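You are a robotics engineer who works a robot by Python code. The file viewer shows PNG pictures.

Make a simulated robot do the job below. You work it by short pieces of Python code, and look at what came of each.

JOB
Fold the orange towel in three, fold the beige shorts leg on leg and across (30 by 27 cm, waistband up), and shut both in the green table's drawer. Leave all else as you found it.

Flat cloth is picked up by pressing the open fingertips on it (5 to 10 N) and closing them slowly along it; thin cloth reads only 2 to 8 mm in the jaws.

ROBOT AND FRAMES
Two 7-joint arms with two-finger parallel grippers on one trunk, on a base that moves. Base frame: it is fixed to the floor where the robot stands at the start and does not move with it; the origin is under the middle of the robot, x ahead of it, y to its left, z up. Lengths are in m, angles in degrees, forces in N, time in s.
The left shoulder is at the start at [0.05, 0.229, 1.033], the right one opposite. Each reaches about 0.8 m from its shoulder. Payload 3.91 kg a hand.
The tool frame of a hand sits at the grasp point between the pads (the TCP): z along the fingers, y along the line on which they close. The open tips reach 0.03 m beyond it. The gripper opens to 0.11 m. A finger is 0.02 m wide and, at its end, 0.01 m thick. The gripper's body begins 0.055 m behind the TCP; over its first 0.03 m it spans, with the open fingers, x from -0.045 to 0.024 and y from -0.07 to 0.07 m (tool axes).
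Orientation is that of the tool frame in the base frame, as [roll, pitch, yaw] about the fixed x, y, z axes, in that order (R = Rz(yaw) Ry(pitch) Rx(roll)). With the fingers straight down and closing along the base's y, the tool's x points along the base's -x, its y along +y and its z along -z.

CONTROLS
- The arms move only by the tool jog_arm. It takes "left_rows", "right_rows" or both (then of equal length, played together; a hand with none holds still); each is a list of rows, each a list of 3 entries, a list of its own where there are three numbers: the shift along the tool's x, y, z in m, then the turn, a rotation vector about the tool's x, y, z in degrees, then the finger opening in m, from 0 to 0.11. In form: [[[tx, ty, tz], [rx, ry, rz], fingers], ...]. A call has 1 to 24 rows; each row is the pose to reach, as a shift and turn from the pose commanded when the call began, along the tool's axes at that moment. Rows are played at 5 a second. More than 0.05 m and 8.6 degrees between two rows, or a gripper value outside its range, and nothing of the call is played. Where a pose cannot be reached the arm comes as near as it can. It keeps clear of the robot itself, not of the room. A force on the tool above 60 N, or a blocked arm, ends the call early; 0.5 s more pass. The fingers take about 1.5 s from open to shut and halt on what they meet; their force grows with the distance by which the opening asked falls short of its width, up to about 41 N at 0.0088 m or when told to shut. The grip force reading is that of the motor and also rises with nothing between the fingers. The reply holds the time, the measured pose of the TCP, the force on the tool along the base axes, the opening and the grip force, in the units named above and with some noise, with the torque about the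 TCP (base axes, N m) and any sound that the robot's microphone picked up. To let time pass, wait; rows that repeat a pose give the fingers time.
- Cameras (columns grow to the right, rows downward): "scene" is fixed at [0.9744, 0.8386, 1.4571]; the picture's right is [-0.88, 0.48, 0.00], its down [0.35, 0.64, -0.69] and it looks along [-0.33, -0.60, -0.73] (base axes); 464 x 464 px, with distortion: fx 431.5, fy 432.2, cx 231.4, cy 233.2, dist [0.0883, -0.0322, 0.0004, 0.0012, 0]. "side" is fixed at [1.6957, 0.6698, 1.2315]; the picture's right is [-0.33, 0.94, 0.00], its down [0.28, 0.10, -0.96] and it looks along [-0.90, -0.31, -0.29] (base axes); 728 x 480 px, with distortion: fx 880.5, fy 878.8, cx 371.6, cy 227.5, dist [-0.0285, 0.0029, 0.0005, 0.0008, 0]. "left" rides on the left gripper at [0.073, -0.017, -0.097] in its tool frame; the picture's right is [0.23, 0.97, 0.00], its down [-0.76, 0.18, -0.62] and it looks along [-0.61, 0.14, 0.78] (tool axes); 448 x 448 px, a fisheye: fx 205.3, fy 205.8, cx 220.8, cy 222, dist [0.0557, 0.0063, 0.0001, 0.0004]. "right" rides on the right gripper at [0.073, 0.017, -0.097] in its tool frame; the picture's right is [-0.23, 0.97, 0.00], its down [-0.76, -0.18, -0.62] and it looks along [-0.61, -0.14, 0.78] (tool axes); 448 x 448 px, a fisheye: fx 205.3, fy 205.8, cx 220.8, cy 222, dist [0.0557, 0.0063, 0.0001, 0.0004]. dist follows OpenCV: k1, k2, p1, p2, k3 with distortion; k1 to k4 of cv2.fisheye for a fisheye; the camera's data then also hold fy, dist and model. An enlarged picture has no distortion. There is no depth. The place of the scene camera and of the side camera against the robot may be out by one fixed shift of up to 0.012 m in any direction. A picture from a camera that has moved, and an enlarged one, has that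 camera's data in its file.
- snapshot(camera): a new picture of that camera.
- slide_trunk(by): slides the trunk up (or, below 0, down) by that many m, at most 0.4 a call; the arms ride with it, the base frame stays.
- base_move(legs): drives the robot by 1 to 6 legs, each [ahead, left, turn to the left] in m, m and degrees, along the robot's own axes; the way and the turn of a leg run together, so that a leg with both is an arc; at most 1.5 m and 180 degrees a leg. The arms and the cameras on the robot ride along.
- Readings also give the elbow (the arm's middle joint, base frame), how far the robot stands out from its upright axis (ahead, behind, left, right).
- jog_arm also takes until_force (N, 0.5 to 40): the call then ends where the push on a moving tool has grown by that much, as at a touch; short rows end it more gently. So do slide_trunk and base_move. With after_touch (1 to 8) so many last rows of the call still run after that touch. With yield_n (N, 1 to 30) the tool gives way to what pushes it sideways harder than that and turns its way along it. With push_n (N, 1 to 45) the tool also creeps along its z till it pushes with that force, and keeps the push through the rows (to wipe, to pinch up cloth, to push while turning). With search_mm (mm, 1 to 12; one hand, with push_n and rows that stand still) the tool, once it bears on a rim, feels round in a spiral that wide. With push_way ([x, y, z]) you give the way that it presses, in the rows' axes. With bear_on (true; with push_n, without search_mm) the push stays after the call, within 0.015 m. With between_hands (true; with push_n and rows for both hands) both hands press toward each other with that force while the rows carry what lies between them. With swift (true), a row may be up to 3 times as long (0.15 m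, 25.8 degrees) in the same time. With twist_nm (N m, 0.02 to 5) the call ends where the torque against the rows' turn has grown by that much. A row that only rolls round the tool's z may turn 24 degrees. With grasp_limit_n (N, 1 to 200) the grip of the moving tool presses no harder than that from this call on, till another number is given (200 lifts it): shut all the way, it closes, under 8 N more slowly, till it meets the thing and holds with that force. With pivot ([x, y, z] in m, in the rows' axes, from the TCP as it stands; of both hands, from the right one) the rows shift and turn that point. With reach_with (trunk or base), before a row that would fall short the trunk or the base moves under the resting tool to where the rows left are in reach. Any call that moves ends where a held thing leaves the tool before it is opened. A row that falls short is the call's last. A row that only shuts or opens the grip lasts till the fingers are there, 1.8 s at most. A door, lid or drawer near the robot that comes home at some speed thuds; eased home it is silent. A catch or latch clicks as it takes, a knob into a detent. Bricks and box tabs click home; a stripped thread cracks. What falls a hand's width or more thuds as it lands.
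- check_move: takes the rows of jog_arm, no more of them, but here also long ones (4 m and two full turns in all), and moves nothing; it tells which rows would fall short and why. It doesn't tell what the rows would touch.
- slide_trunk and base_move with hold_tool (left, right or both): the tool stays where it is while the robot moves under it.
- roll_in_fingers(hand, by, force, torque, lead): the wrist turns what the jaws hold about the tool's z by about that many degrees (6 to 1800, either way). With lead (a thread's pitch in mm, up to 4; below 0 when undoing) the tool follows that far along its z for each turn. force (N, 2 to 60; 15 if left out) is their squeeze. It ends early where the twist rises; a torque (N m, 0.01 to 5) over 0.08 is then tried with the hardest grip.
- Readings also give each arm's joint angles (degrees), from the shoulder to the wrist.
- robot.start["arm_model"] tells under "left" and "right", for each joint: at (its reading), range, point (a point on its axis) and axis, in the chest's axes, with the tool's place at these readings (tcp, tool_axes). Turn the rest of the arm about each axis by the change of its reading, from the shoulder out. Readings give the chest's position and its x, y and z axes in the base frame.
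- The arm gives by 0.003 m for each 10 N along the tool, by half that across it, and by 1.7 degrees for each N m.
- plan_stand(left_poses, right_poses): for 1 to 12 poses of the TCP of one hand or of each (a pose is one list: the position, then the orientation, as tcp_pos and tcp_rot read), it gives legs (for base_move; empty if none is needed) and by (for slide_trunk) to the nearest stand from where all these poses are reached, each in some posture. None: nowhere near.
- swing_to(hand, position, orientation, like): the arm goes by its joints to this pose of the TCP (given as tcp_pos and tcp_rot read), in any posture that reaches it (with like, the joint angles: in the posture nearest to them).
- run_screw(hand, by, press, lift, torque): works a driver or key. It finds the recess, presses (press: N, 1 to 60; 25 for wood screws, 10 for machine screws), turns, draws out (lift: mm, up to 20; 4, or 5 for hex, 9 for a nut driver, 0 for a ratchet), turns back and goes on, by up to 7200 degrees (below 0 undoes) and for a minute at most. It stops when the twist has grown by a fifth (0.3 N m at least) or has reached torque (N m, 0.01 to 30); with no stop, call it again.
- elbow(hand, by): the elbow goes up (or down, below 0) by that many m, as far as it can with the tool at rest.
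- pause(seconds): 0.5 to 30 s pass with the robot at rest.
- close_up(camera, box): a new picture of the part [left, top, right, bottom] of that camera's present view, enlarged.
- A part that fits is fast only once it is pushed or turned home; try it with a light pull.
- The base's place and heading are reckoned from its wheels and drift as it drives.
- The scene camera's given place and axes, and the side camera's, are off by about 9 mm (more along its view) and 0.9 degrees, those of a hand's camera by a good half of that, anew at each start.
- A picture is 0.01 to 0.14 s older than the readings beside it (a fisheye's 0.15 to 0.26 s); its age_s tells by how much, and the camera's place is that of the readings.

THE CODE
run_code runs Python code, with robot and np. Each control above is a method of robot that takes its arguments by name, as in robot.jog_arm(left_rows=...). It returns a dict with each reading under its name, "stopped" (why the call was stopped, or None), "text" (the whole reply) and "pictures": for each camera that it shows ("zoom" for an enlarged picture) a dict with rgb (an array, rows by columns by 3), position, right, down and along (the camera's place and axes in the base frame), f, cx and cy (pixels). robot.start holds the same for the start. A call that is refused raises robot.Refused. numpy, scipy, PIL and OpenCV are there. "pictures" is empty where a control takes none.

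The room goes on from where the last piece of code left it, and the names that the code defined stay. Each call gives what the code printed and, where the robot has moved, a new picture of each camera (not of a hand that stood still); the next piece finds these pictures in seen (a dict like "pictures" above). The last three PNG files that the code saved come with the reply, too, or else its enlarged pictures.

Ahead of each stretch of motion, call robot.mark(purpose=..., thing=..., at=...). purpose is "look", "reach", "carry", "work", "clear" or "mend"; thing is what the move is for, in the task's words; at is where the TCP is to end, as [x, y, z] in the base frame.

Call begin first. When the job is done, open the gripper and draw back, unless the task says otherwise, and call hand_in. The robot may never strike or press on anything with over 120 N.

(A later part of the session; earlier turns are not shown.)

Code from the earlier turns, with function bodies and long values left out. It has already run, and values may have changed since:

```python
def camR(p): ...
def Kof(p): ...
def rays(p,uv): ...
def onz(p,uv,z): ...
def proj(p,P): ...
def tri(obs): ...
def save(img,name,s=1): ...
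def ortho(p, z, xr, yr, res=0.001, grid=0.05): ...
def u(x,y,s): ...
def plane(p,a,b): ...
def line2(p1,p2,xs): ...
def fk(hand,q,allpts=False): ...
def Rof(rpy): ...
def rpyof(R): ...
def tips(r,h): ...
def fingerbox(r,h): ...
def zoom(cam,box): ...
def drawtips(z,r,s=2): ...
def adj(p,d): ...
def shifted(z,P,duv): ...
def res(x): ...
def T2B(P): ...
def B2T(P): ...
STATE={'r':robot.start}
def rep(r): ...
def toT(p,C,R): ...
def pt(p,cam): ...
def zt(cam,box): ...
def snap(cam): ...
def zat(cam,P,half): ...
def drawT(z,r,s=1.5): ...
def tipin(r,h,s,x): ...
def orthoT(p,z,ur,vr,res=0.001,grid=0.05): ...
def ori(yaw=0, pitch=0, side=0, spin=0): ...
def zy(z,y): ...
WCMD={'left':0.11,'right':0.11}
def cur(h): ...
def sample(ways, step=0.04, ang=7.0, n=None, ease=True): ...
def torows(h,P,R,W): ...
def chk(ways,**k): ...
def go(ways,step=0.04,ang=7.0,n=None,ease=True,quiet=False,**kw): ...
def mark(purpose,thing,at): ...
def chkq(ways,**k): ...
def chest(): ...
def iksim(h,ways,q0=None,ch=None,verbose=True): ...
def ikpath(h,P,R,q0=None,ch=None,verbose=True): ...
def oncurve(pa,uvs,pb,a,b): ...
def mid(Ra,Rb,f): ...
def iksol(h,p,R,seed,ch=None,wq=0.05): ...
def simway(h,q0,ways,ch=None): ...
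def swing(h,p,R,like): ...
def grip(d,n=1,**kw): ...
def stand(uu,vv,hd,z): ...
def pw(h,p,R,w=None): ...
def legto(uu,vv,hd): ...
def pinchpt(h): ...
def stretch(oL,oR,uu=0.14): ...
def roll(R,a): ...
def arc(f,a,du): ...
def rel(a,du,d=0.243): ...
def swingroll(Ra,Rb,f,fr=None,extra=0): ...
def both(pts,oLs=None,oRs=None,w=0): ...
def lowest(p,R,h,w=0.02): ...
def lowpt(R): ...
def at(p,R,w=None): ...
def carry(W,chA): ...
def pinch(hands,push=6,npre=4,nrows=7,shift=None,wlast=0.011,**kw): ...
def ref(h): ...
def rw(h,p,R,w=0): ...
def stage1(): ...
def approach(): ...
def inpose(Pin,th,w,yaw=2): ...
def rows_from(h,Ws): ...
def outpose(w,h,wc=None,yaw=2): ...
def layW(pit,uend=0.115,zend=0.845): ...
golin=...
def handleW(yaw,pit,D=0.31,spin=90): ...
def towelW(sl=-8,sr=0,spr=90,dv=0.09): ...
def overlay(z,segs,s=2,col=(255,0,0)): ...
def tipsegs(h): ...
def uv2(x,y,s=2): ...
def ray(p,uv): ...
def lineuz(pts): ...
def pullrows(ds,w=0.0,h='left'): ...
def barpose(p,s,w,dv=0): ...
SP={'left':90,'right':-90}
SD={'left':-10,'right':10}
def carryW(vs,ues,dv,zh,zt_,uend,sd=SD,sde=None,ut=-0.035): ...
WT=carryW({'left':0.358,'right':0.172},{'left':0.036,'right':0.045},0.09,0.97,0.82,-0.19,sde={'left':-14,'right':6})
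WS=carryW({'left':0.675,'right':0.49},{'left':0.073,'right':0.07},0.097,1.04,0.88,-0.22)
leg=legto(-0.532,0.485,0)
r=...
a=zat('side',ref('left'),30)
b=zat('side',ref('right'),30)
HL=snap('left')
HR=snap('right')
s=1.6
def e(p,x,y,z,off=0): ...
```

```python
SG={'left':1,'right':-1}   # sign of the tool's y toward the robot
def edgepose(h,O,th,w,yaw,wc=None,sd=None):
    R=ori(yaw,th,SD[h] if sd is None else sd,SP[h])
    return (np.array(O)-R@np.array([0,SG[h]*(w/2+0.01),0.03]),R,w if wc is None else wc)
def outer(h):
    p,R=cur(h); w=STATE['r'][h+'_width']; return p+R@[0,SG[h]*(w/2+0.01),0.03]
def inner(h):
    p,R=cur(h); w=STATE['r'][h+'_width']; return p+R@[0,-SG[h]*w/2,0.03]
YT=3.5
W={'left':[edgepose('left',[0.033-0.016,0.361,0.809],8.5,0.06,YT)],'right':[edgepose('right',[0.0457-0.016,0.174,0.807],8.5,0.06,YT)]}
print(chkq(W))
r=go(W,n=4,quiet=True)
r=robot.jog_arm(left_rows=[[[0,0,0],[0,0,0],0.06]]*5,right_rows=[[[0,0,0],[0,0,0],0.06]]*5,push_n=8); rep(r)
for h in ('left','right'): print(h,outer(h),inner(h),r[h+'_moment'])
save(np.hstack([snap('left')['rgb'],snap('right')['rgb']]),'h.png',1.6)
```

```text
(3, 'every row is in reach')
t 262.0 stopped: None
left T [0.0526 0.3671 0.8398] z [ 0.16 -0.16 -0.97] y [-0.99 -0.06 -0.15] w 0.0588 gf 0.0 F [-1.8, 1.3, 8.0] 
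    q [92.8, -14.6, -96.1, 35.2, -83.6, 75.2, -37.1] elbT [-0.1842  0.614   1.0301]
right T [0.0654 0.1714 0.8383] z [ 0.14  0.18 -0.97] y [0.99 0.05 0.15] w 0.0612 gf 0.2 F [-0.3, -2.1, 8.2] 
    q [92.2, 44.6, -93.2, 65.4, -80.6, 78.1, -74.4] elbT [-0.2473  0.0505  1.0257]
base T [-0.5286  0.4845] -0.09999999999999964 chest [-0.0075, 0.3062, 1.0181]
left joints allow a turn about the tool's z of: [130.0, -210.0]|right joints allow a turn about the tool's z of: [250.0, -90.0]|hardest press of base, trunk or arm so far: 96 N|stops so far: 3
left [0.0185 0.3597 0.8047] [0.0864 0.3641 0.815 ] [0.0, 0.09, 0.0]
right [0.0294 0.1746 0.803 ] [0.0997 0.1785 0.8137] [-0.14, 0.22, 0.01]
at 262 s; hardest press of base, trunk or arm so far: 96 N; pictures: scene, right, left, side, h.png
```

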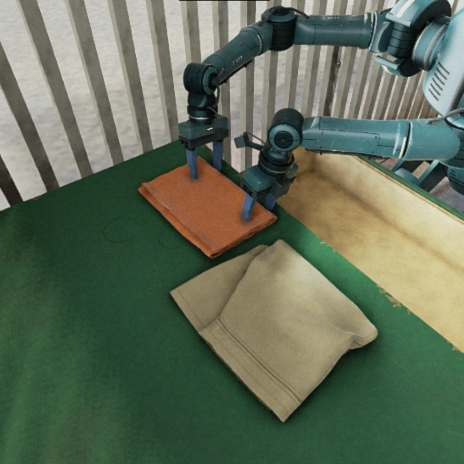

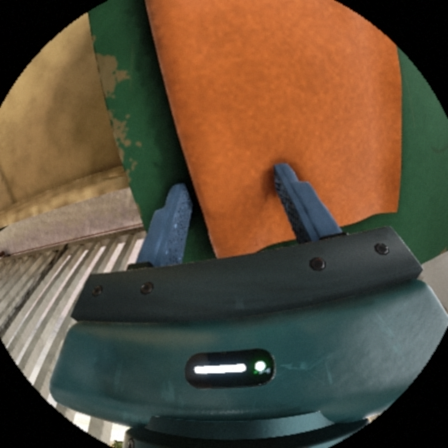

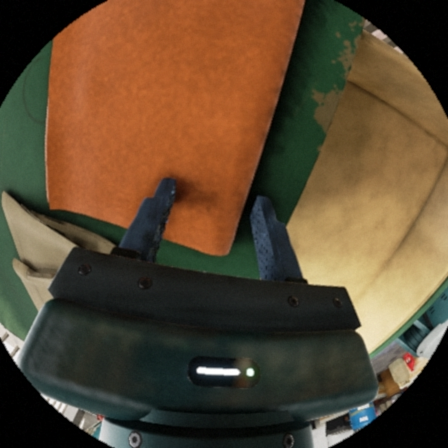

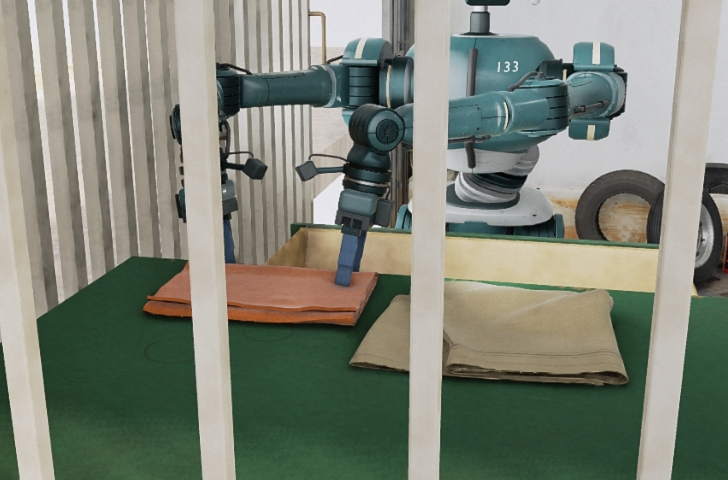

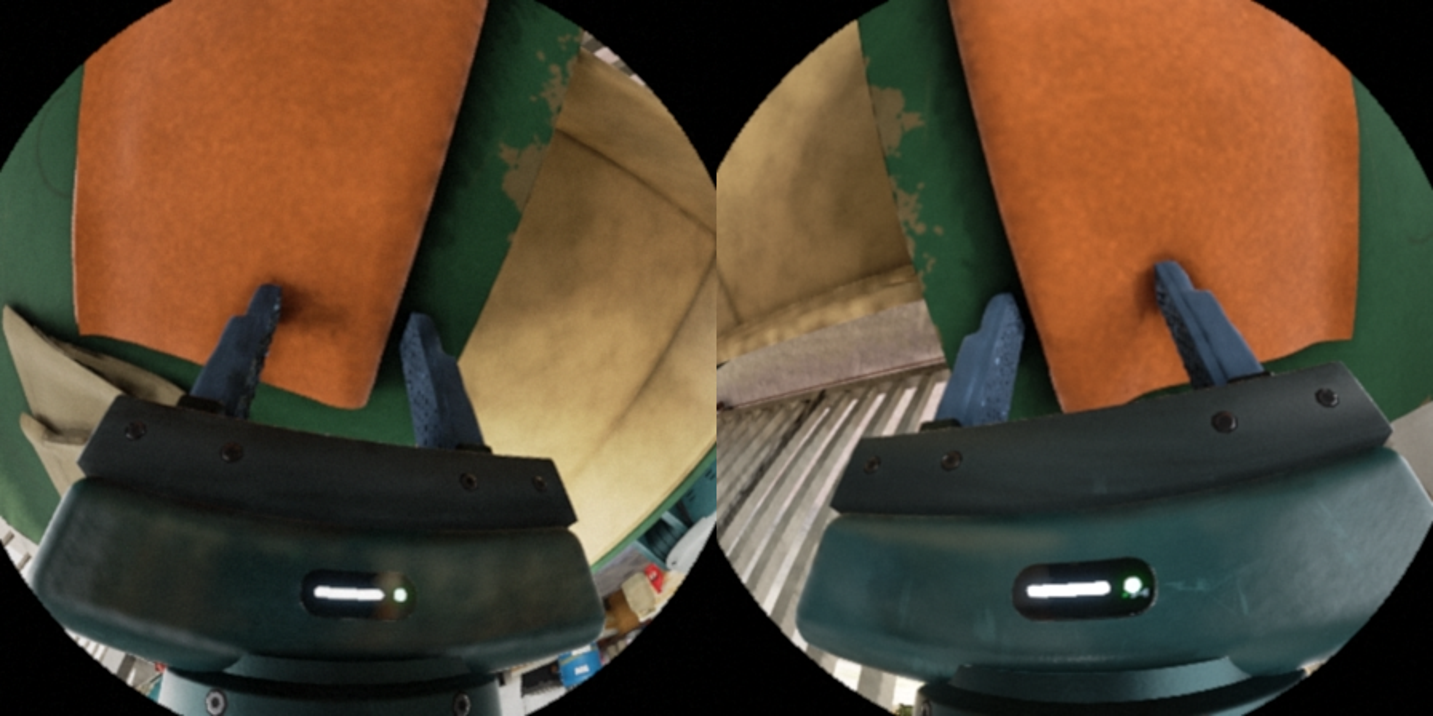

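```python
def closeW(h,w0,ws,hh,cap,yaw,wfin,k=0.85,sd=None):
    O=outer(h); uh=np.array([np.cos(np.radians(yaw)),np.sin(np.radians(yaw)),0]); Ws=[]
    for w in list(ws)+[wfin]*3:
        th=np.degrees(np.arcsin(min(cap,hh/(w+0.01))))
        Ws.append(edgepose(h,O+uh*(w0-w)*k,th,w,yaw,wc=(0.0 if w==wfin else w),sd=sd))
    return Ws
ws=[0.055,0.05,0.045,0.04,0.035,0.03,0.025,0.02]
mark('work','orange towel',[0.08,0.265,0.84])
kw={h+'_rows':rows_from(h,closeW(h,0.06,ws,hh,0.34,YT,0.016)) for h,hh in (('left',0.0100),('right',0.0098))}
print(robot.check_move(**kw)['text'])
r=robot.jog_arm(**kw); rep(r); WCMD.update(left=0.0,right=0.0)
for h in ('left','right'): print(h,outer(h),inner(h),r[h+'_moment'])
save(np.hstack([snap('left')['rgb'],snap('right')['rgb']]),'h.png',1.6)
z=zat('scene',[0.1,0.3,0.82],62); save(z['rgb'],'s0.png',2)
```

```text
every row is in reach
t 264.4 stopped: None
left T [0.0614 0.3664 0.8383] z [ 0.35 -0.16 -0.93] y [-0.94 -0.06 -0.34] w 0.011 gf 41.2 F [-2.2, -0.5, 7.0] 
    q [94.7, -10.0, -101.0, 48.7, -91.9, 66.1, -26.8] elbT [-0.178   0.6384  1.039 ]
right T [0.0747 0.1733 0.8376] z [ 0.33  0.19 -0.92] y [0.94 0.06 0.34] w 0.0115 gf 40.7 F [-1.8, 0.4, 7.6] 
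    q [90.7, 49.9, -92.3, 74.7, -86.4, 66.4, -71.6] elbT [-0.2667  0.0297  1.0198]
base T [-0.5286  0.4845] -0.09999999999999964 chest [-0.0076, 0.3063, 1.018]
left joints allow a turn about the tool's z of: [140.0, -200.0]|right joints allow a turn about the tool's z of: [240.0, -100.0]|hardest press of base, trunk or arm so far: 96 N|stops so far: 3
left [0.0572 0.3608 0.8053] [0.0769 0.362  0.8124] [-0.07, -0.28, 0.01]
right [0.0697 0.1782 0.8044] [0.0899 0.1795 0.8118] [-0.04, 0.1, -0.03]
at 264 s; hardest press of base, trunk or arm so far: 96 N; pictures: scene, right, left, side, h.png, s0.png
```

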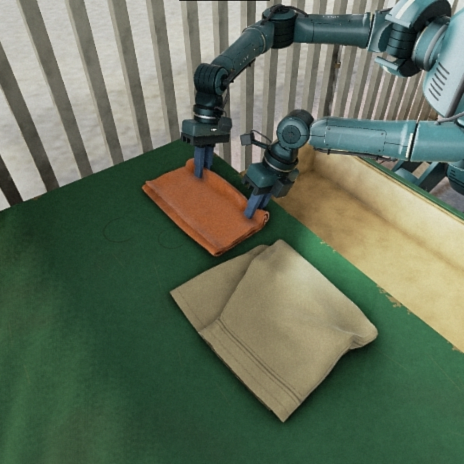

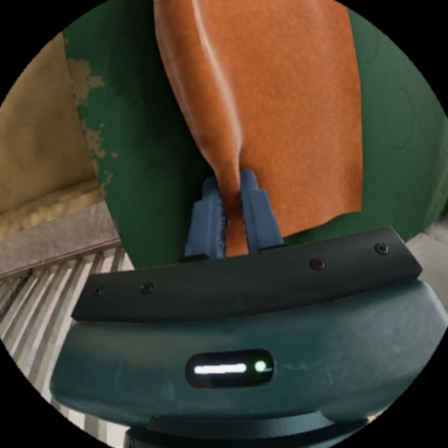

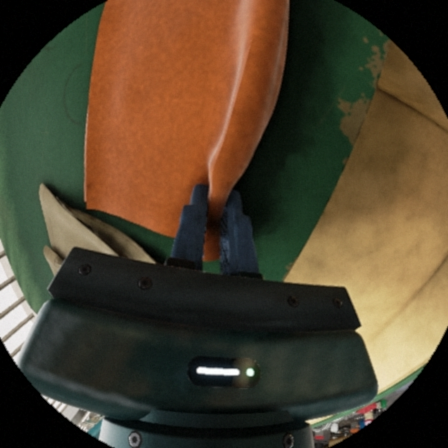

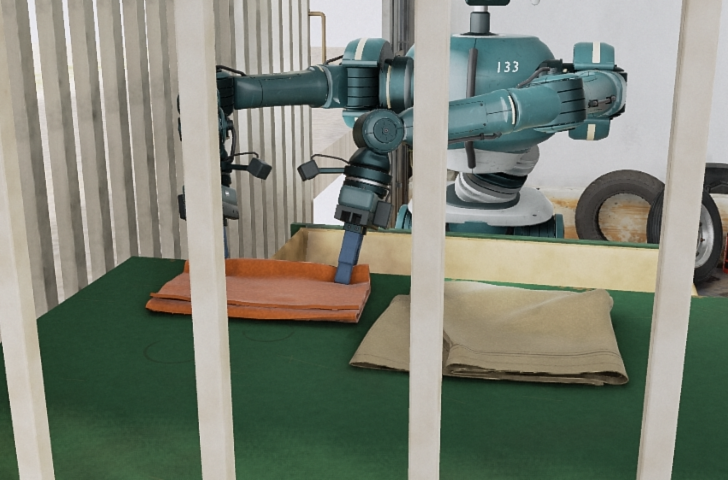

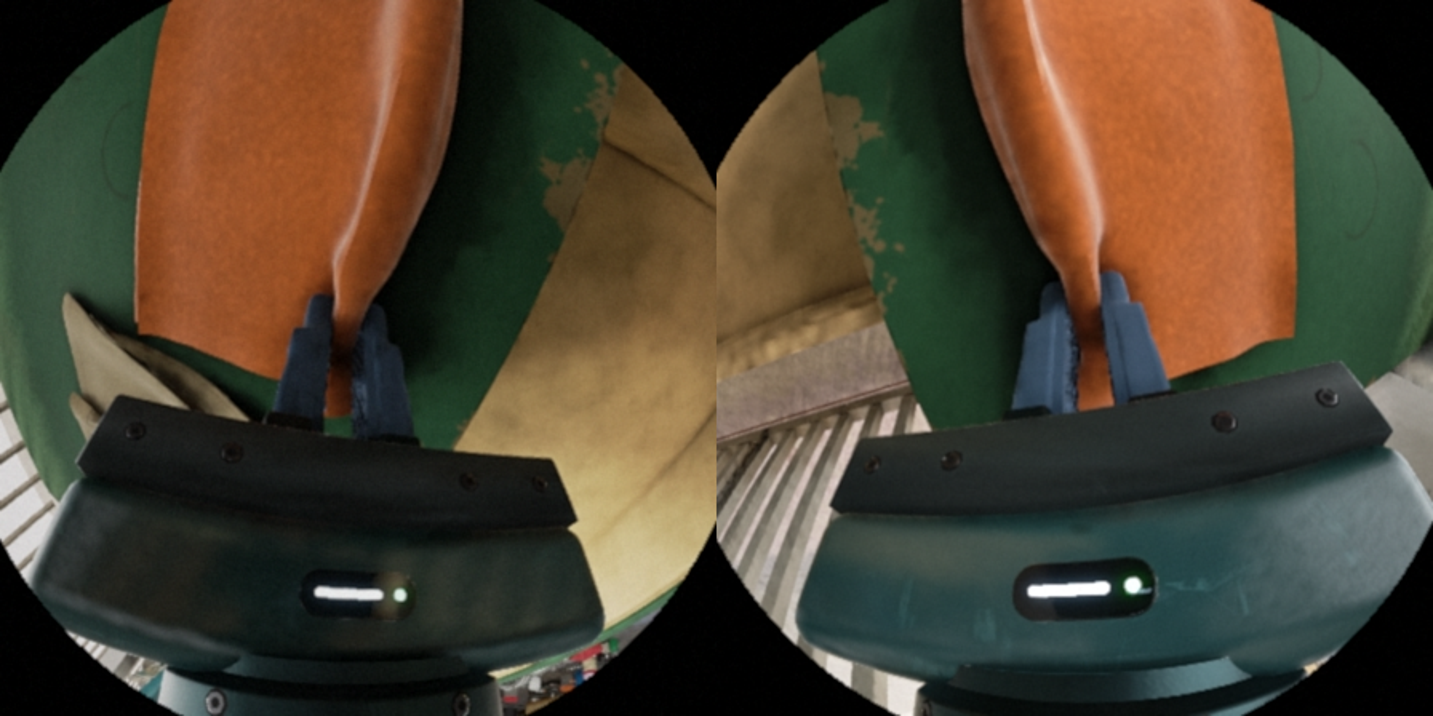

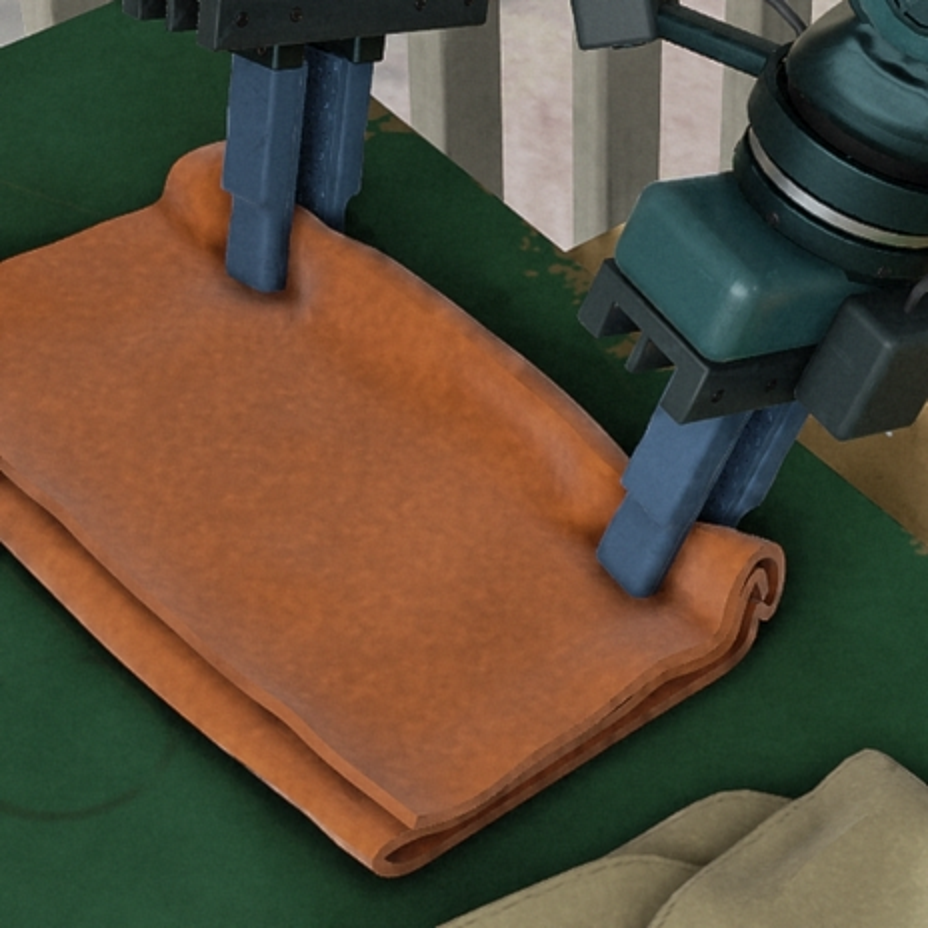

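```python
tl,tr=ref('left'),ref('right'); print(tl,tr); SPAN=np.linalg.norm((tl-tr)[:2])-0.001; VC=(tl[1]+tr[1])/2
def pairW(pts,span,w=0):
    # pts: (u,vc,z,yaw,pitch,side_l,side_r)
    out={'left':[],'right':[]}
    for a,vc,z,yw,p,sl,sr in pts:
        d=np.array([-np.sin(np.radians(yw)),np.cos(np.radians(yw)),0])*span/2
        out['left'].append(rw('left',np.array([a,vc,z])+d,ori(yw,p,sl,90),w))
        out['right'].append(rw('right',np.array([a,vc,z])-d,ori(yw,p,sr,-90),w))
    return out
W=pairW([(0.078,VC,0.86,3.5,20,-10,10),(0.07,VC,0.95,2,18,-10,10),(0.0,VC+0.03,0.965,0,12,-10,10),(-0.05,VC+0.088,0.90,0,8,-12,8),(-0.05,VC+0.088,0.84,0,8,-13,7)],SPAN)
print(chkq(W))
mark('carry','orange towel',[-0.19,0.358,0.72])
r=go(W,step=0.028)
HL=snap('left');HR=snap('right')
save(np.hstack([HL['rgb'],HR['rgb']]),'h.png',1.6)
z=zat('scene',[-0.08,0.36,0.78],80); save(z['rgb'],'s0.png',2)
```

```text
[0.0718 0.3617 0.8105] [0.0845 0.1792 0.8099]
(11, 'every row is in reach')
t 268.6 stopped: None
left T [-0.0522  0.4557  0.8651] z [ 0.13 -0.22 -0.97] y [-0.99  0.   -0.13] w 0.0103 gf 41.3 F [-0.5, -0.5, -0.9] 
    q [98.8, 16.3, -95.5, 90.6, -85.4, 72.8, -16.1] elbT [-0.1782  0.7797  1.0621]
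right T [-0.0541  0.2626  0.8649] z [ 0.13  0.12 -0.98] y [ 0.99 -0.    0.13] w 0.0108 gf 38.5 F [0.1, 0.9, -0.2] 
    q [99.0, 53.1, -95.3, 104.8, -85.8, 80.3, -39.2] elbT [-0.2827  0.0187  1.047 ]
base T [-0.5286  0.4845] -0.09999999999999964 chest [-0.0064, 0.306, 1.0172]
left joints allow a turn about the tool's z of: [150.0, -190.0]|right joints allow a turn about the tool's z of: [210.0, -130.0]|hardest press of base, trunk or arm so far: 96 N|stops so far: 3
at 271 s; hardest press of base, trunk or arm so far: 96 N; pictures: scene, right, left, side, h.png, s0.png
```

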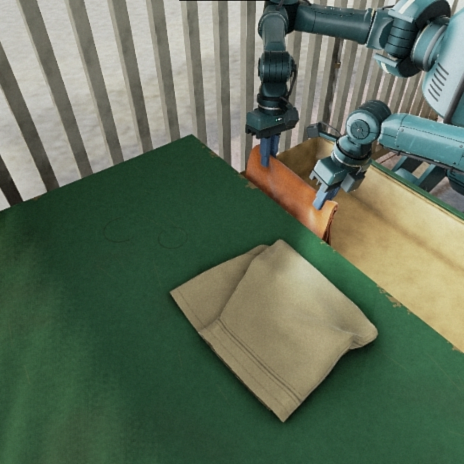

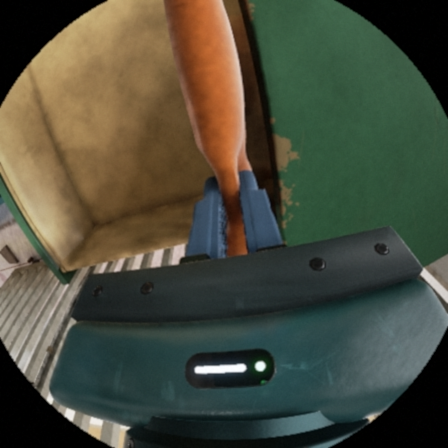

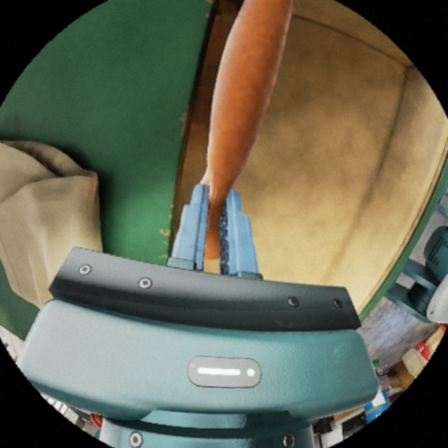

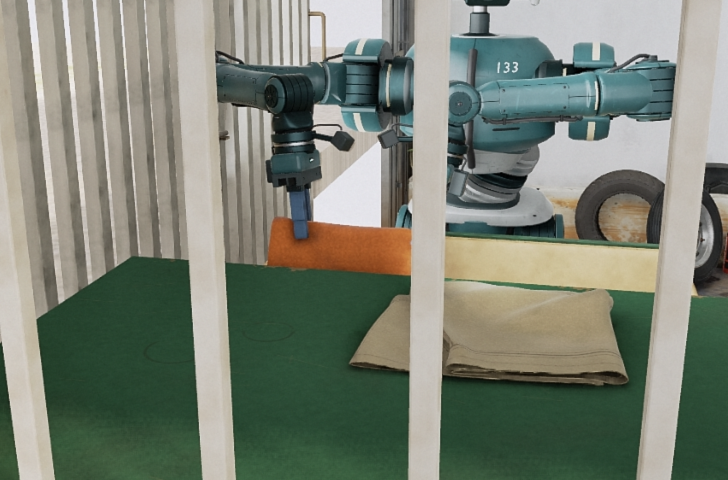

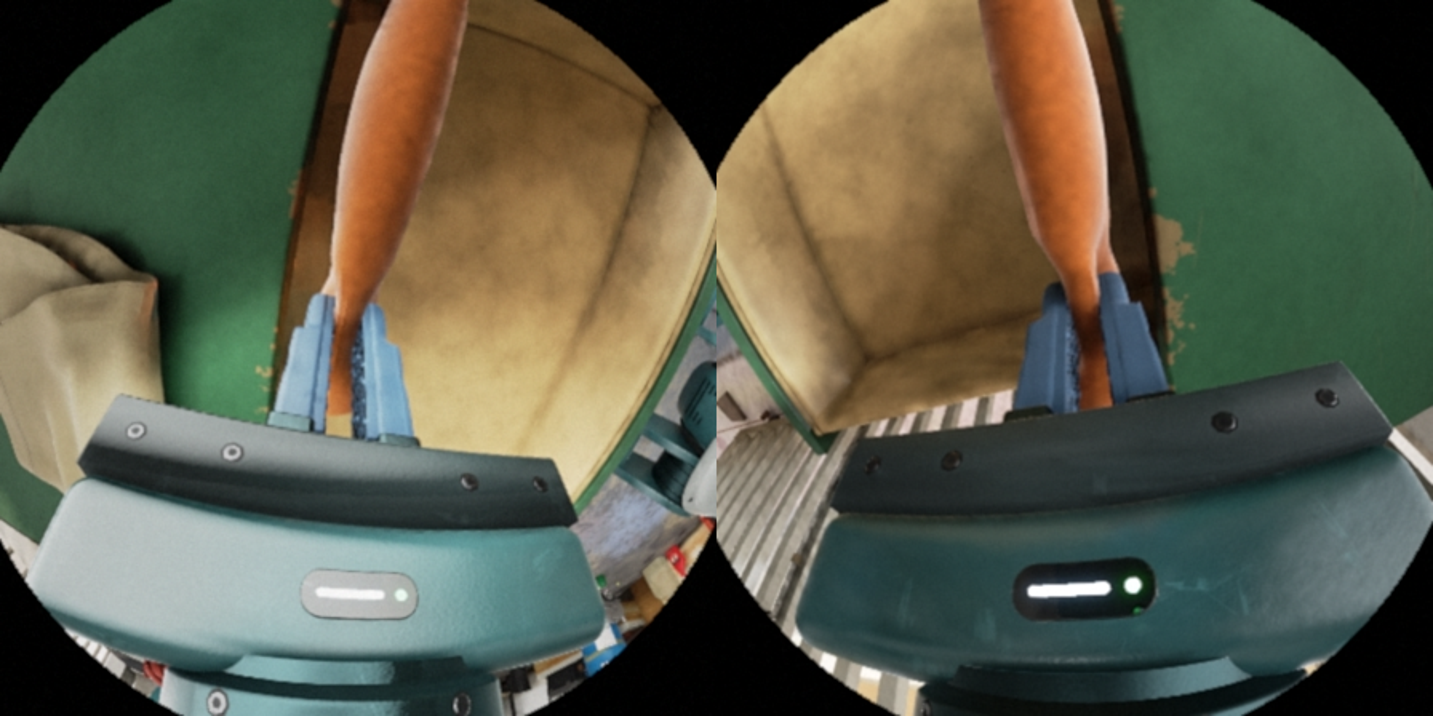

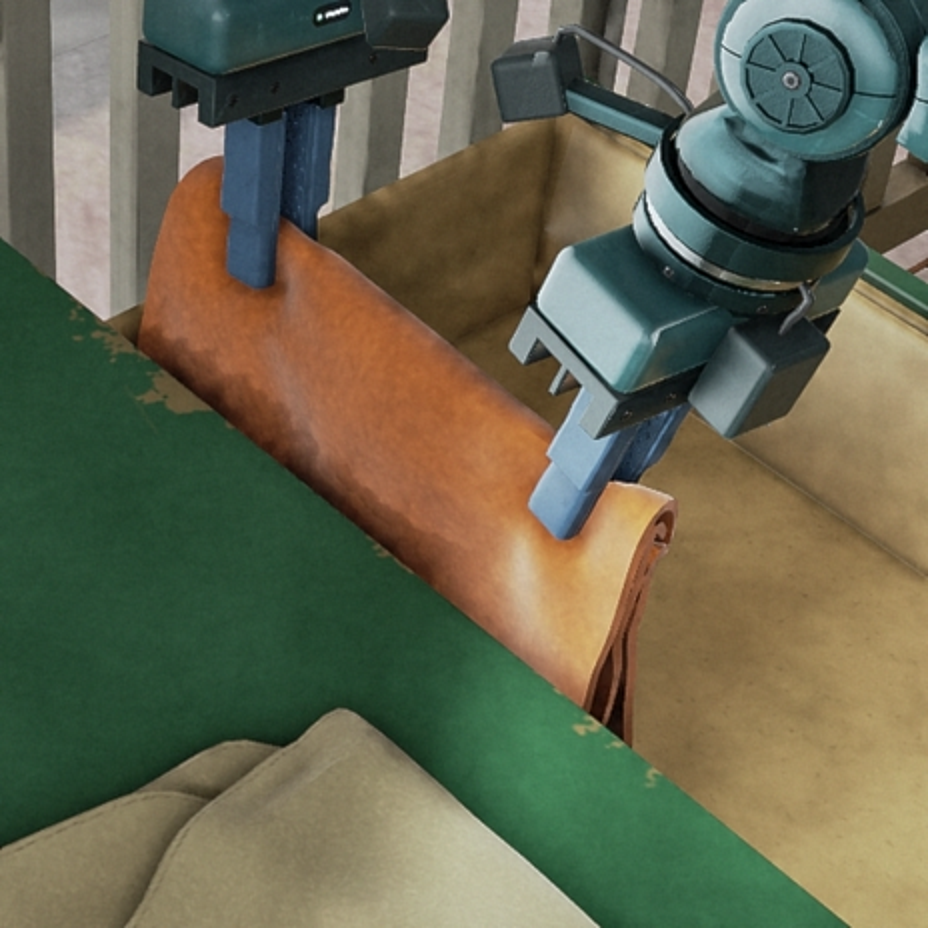

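```python
fc=tri([(HL,((655+.5)/s-.5,(110+.5)/s-.5)),(HR,((865-716.8+.5)/s-.5,(360+.5)/s-.5))]); print('floor corner',fc)
print('rim corner',e(HR,826,428,0.765,716.8))
VC2=VC+0.089
W=pairW([(-0.058,VC2,0.805,0,8,-13,6),(-0.09,VC2,0.762,0,7,-14,5),(-0.145,VC2,0.715,0,6,-15,4),(-0.20,VC2,0.690,0,5,-15,3)],SPAN)
print(chkq(W))
```

```text
floor corner (array([-0.2802,  0.2112,  0.6886]), [0.0013, 0.0013])
rim corner [-0.3052  0.1859  0.765 ]
(7, 'every row is in reach')
at 271 s; hardest press of base, trunk or arm so far: 96 N; pictures: scene, side
```

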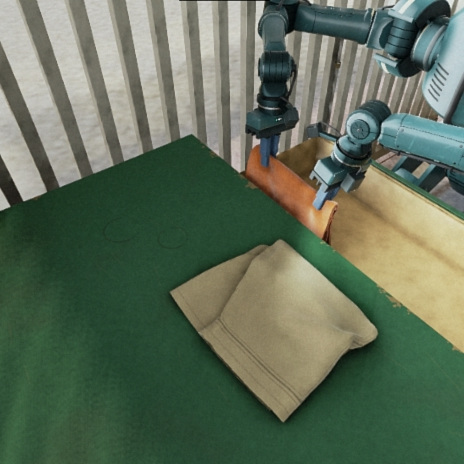

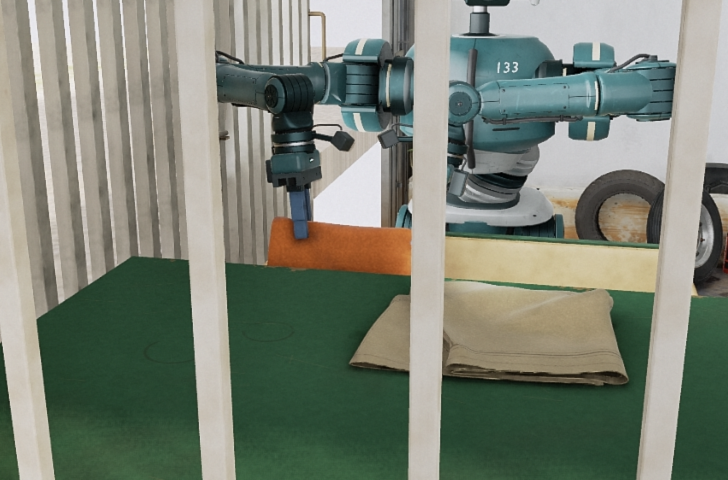

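```python
Pc=[-0.29,0.2,0.70]
A1=zat('left',Pc,42); A2=zat('right',Pc,48); A3=zat('scene',Pc,30)
def enh(im):
    im=im.astype(float); lo,hi=np.percentile(im,1),np.percentile(im,99); return np.clip((im-lo)/(hi-lo),0,1)**0.8*255
save(enh(A1['rgb']),'a1.png',1.5); save(enh(A2['rgb']),'a2.png',1.5); save(enh(A3['rgb']),'a3.png',1.5)
```

```text
at 271 s; hardest press of base, trunk or arm so far: 96 N; pictures: a1.png, a2.png, a3.png
```

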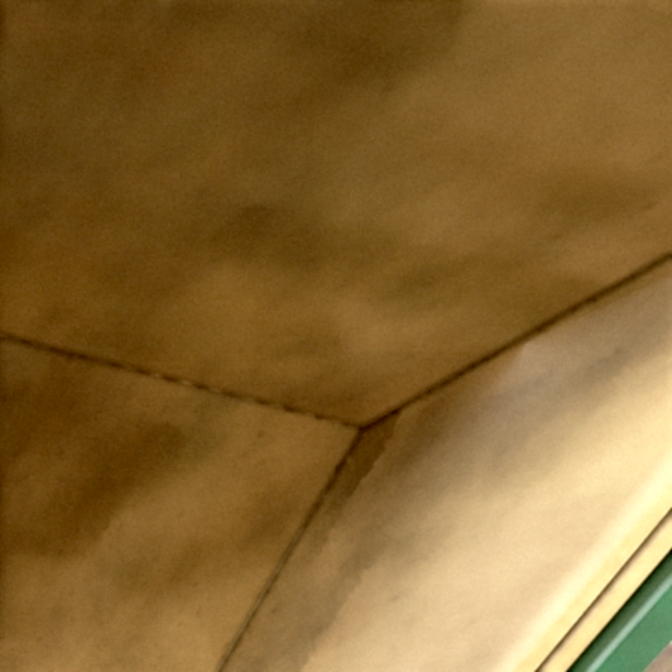

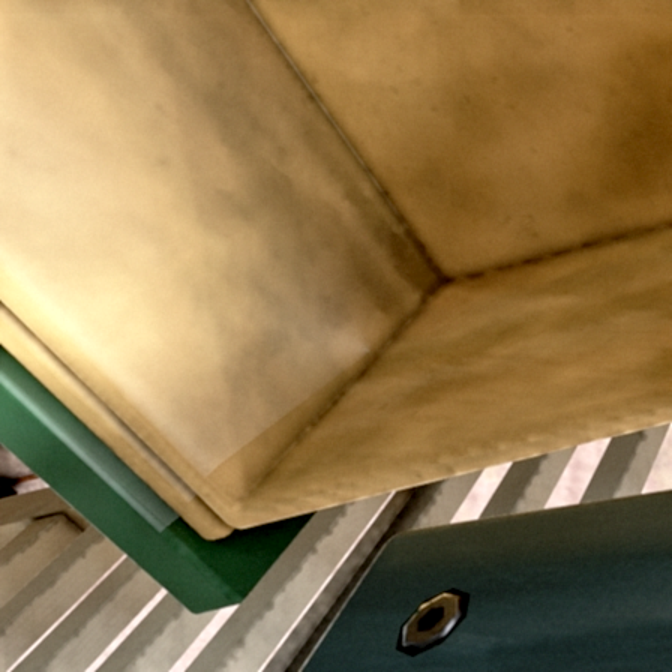

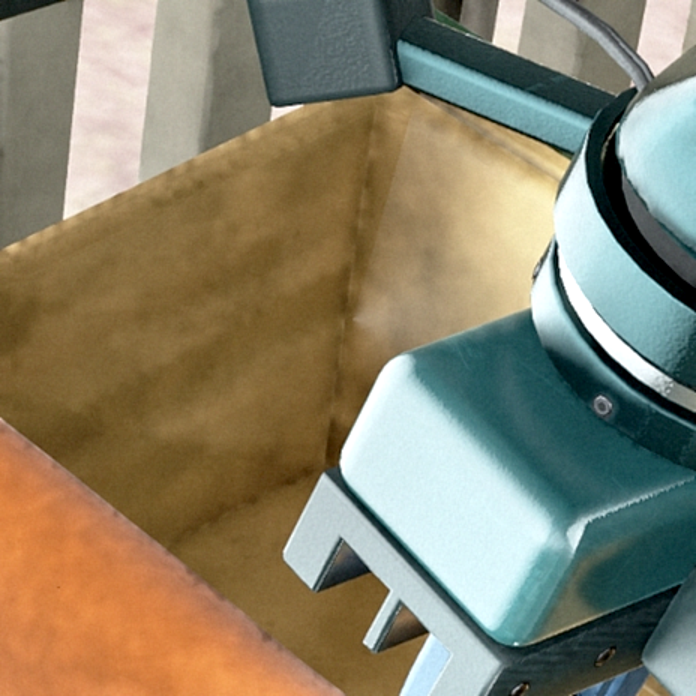

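```python
a1,a2,a3=uv2(362,428,1.5),uv2(446,280,1.5),uv2(326,472,1.5)
print(tri([(A1,a1),(A2,a2)]), tri([(A2,a2),(A3,a3)]), tri([(A1,a1),(A2,a2),(A3,a3)]))
for z_ in (0.655,0.665,0.675): print(z_,onz(A1,a1,z_),onz(A2,a2,z_),onz(A3,a3,z_))
print('rim inner',onz(A2,uv2(238,503,1.5),0.765),onz(A2,uv2(238,503,1.5),0.77))
```

```text
(array([-0.2819,  0.2046,  0.6788]), [0.0011, 0.0011]) (array([-0.2935,  0.1973,  0.6619]), [0.0024, 0.0024]) (array([-0.2917,  0.1975,  0.664 ]), [0.0017, 0.0028, 0.0023])
0.655 [[-0.2983  0.1898  0.655 ]] [[-0.3015  0.1951  0.655 ]] [[-0.2974  0.1913  0.655 ]]
0.665 [[-0.2909  0.1962  0.665 ]] [[-0.2938  0.199   0.665 ]] [[-0.2873  0.1999  0.665 ]]
0.675 [[-0.2834  0.2027  0.675 ]] [[-0.2861  0.2028  0.675 ]] [[-0.2773  0.2085  0.675 ]]
rim inner [[-0.3061  0.188   0.765 ]] [[-0.3001  0.1912  0.77  ]]
at 271 s; hardest press of base, trunk or arm so far: 96 N; pictures: none, as the robot has not moved
```

```python
W=pairW([(-0.058,VC2,0.808,0,8,-13,6),(-0.092,VC2,0.765,0,7,-14,5),(-0.148,VC2,0.716,0,6,-15,4),(-0.20,VC2,0.686,0,5,-15,3)],SPAN)
print(chkq(W))
r=go(W,step=0.02)
HL=snap('left');HR=snap('right')
save(np.hstack([HL['rgb'],HR['rgb']]),'h.png',1.6)
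z=zat('scene',[-0.15,0.36,0.70],80); save(z['rgb'],'s0.png',2)
```

```text
(7, 'every row is in reach')
t 273.8 stopped: None
left T [-0.2024  0.4579  0.7153] z [ 0.08 -0.26 -0.96] y [-1.    0.   -0.09] w 0.0103 gf 40.7 F [-0.8, 0.5, -0.6] 
    q [84.7, 18.7, -108.7, 117.1, -113.1, 60.7, 14.2] elbT [-0.1803  0.7931  0.983 ]
right T [-0.2022  0.2671  0.7162] z [ 0.08  0.06 -1.  ] y [1.   0.   0.08] w 0.0106 gf 37.6 F [0.4, 0.5, 0.0] 
    q [83.0, 62.4, -108.0, 131.7, -112.7, 70.0, -16.9] elbT [-0.3238 -0.0114  0.9919]
base T [-0.5286  0.4845] -0.09999999999999964 chest [-0.0064, 0.306, 1.0175]
left joints allow a turn about the tool's z of: [220.0, -210.0]|right joints allow a turn about the tool's z of: [190.0, -160.0]|hardest press of base, trunk or arm so far: 96 N|stops so far: 3
at 274 s; hardest press of base, trunk or arm so far: 96 N; pictures: scene, right, left, side, h.png, s0.png
```

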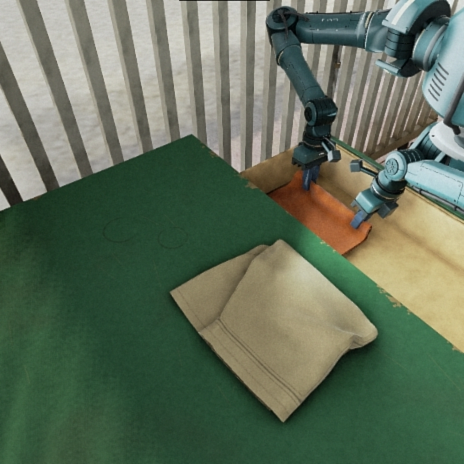

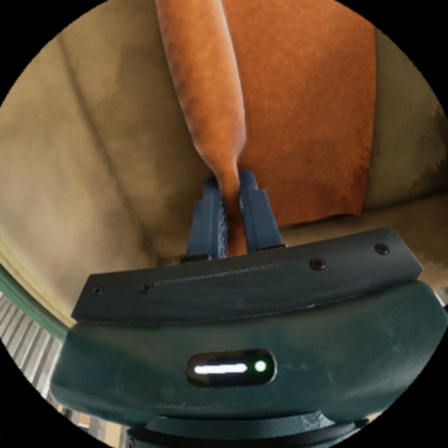

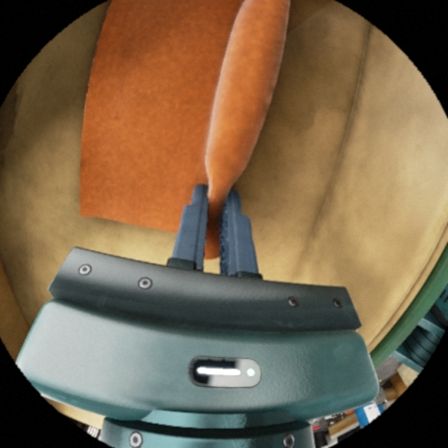

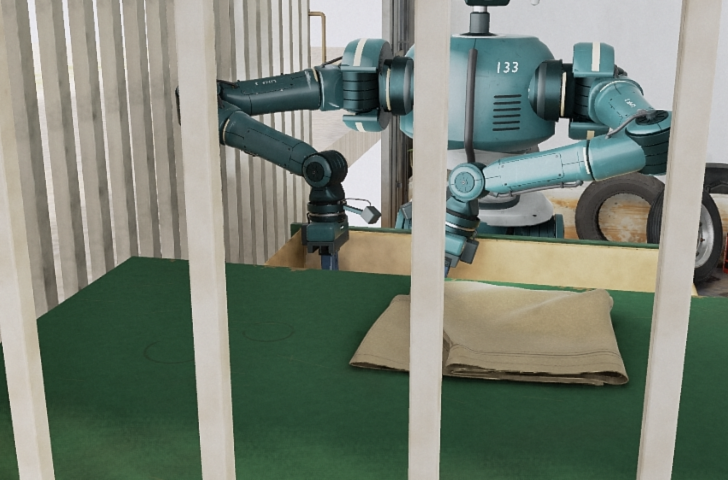

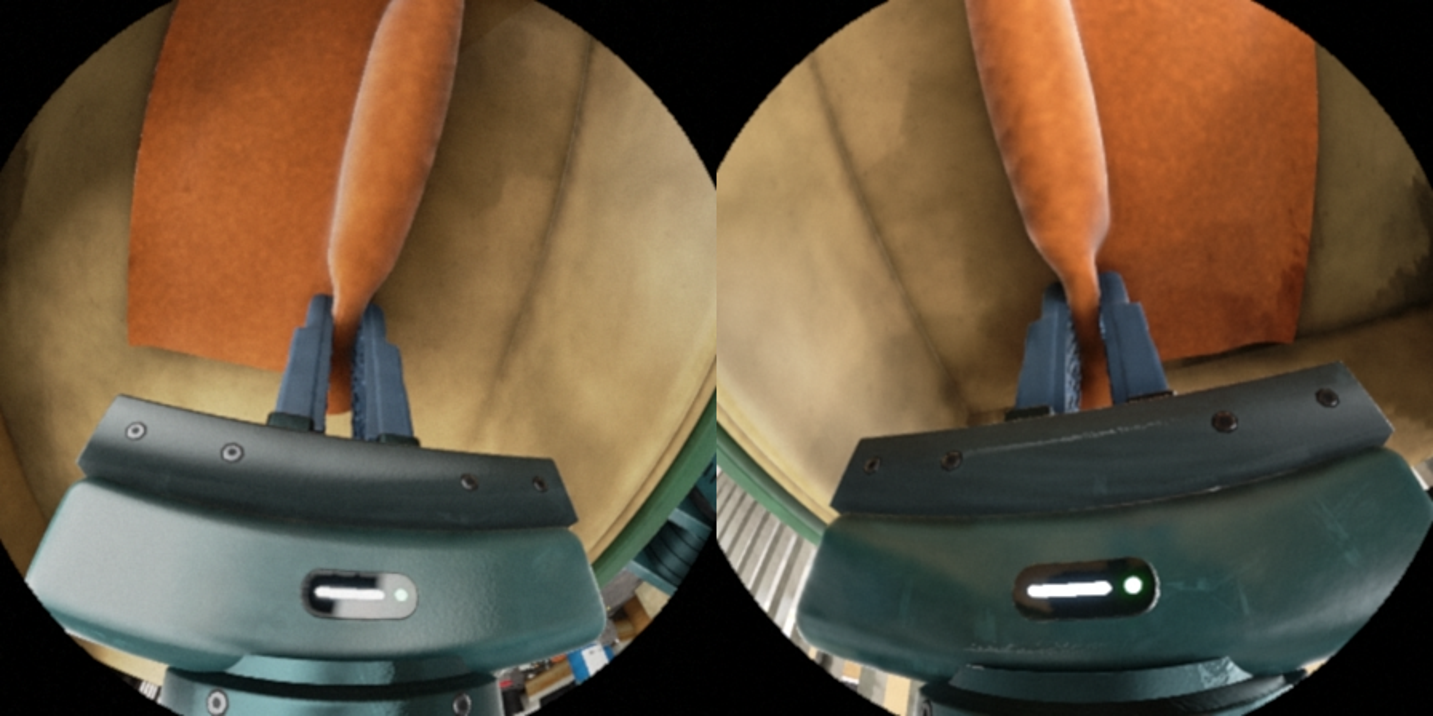

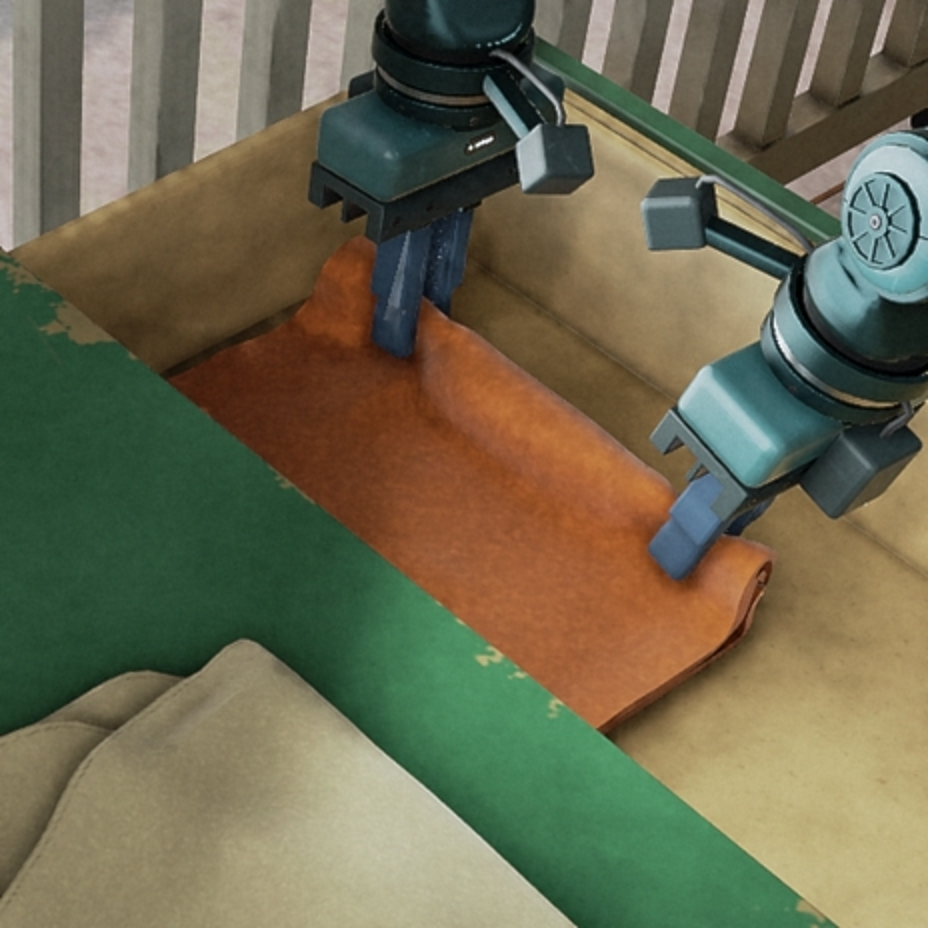

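```python
mark('clear','orange towel',[-0.19,0.36,0.83])
def relW(h,p0,sd0,sd1):
    return [rw(h,p0+[-0.009,0,0.003],ori(0,4,sd0,SP[h]),0.035),rw(h,p0+[-0.016,0,0.012],ori(0,3,sd0,SP[h]),0.072),rw(h,p0+[-0.012,0,0.06],ori(0,3,sd0,SP[h]),0.075),rw(h,p0+[0.02,0.01,0.135],ori(0,6,sd1,SP[h]),0.075)]
W={'left':relW('left',ref('left'),-15,-12),'right':relW('right',ref('right'),3,8)}
r=golin(W,[3,3,2,3])
HL=snap('left');HR=snap('right')
save(np.hstack([HL['rgb'],HR['rgb']]),'h.png',1.6)
z=zat('scene',[-0.15,0.36,0.70],80); save(z['rgb'],'s0.png',2)
save(np.hstack([orthoT(HL,0.676,(-0.32,0.02),(0.17,0.55),res=0.0006),orthoT(HR,0.676,(-0.32,0.02),(0.17,0.55),res=0.0006)]),'o.png')
```

```text
t 276.5 stopped: None
left T [-0.1833  0.4669  0.8507] z [ 0.1  -0.21 -0.97] y [-0.99 -0.01 -0.1 ] w 0.0739 gf 0.1 F [-0.6, 0.3, -1.1] 
    q [99.1, 21.3, -95.4, 118.9, -91.3, 72.8, 8.4] elbT [-0.1859  0.8058  1.0639]
right T [-0.1841  0.2749  0.8512] z [ 0.11  0.13 -0.98] y [ 0.99 -0.    0.11] w 0.0763 gf 0.2 F [0.3, -0.3, 0.1] 
    q [99.5, 65.9, -96.0, 133.7, -88.4, 79.6, -22.5] elbT [-0.3391 -0.0204  1.041 ]
base T [-0.5286  0.4845] -0.09999999999999964 chest [-0.0064, 0.306, 1.0186]
left joints allow a turn about the tool's z of: [180.0, -160.0]|right joints allow a turn about the tool's z of: [190.0, -150.0]|hardest press of base, trunk or arm so far: 96 N|stops so far: 3
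at 277 s; hardest press of base, trunk or arm so far: 96 N; pictures: scene, right, left, side, h.png, s0.png, o.png
```

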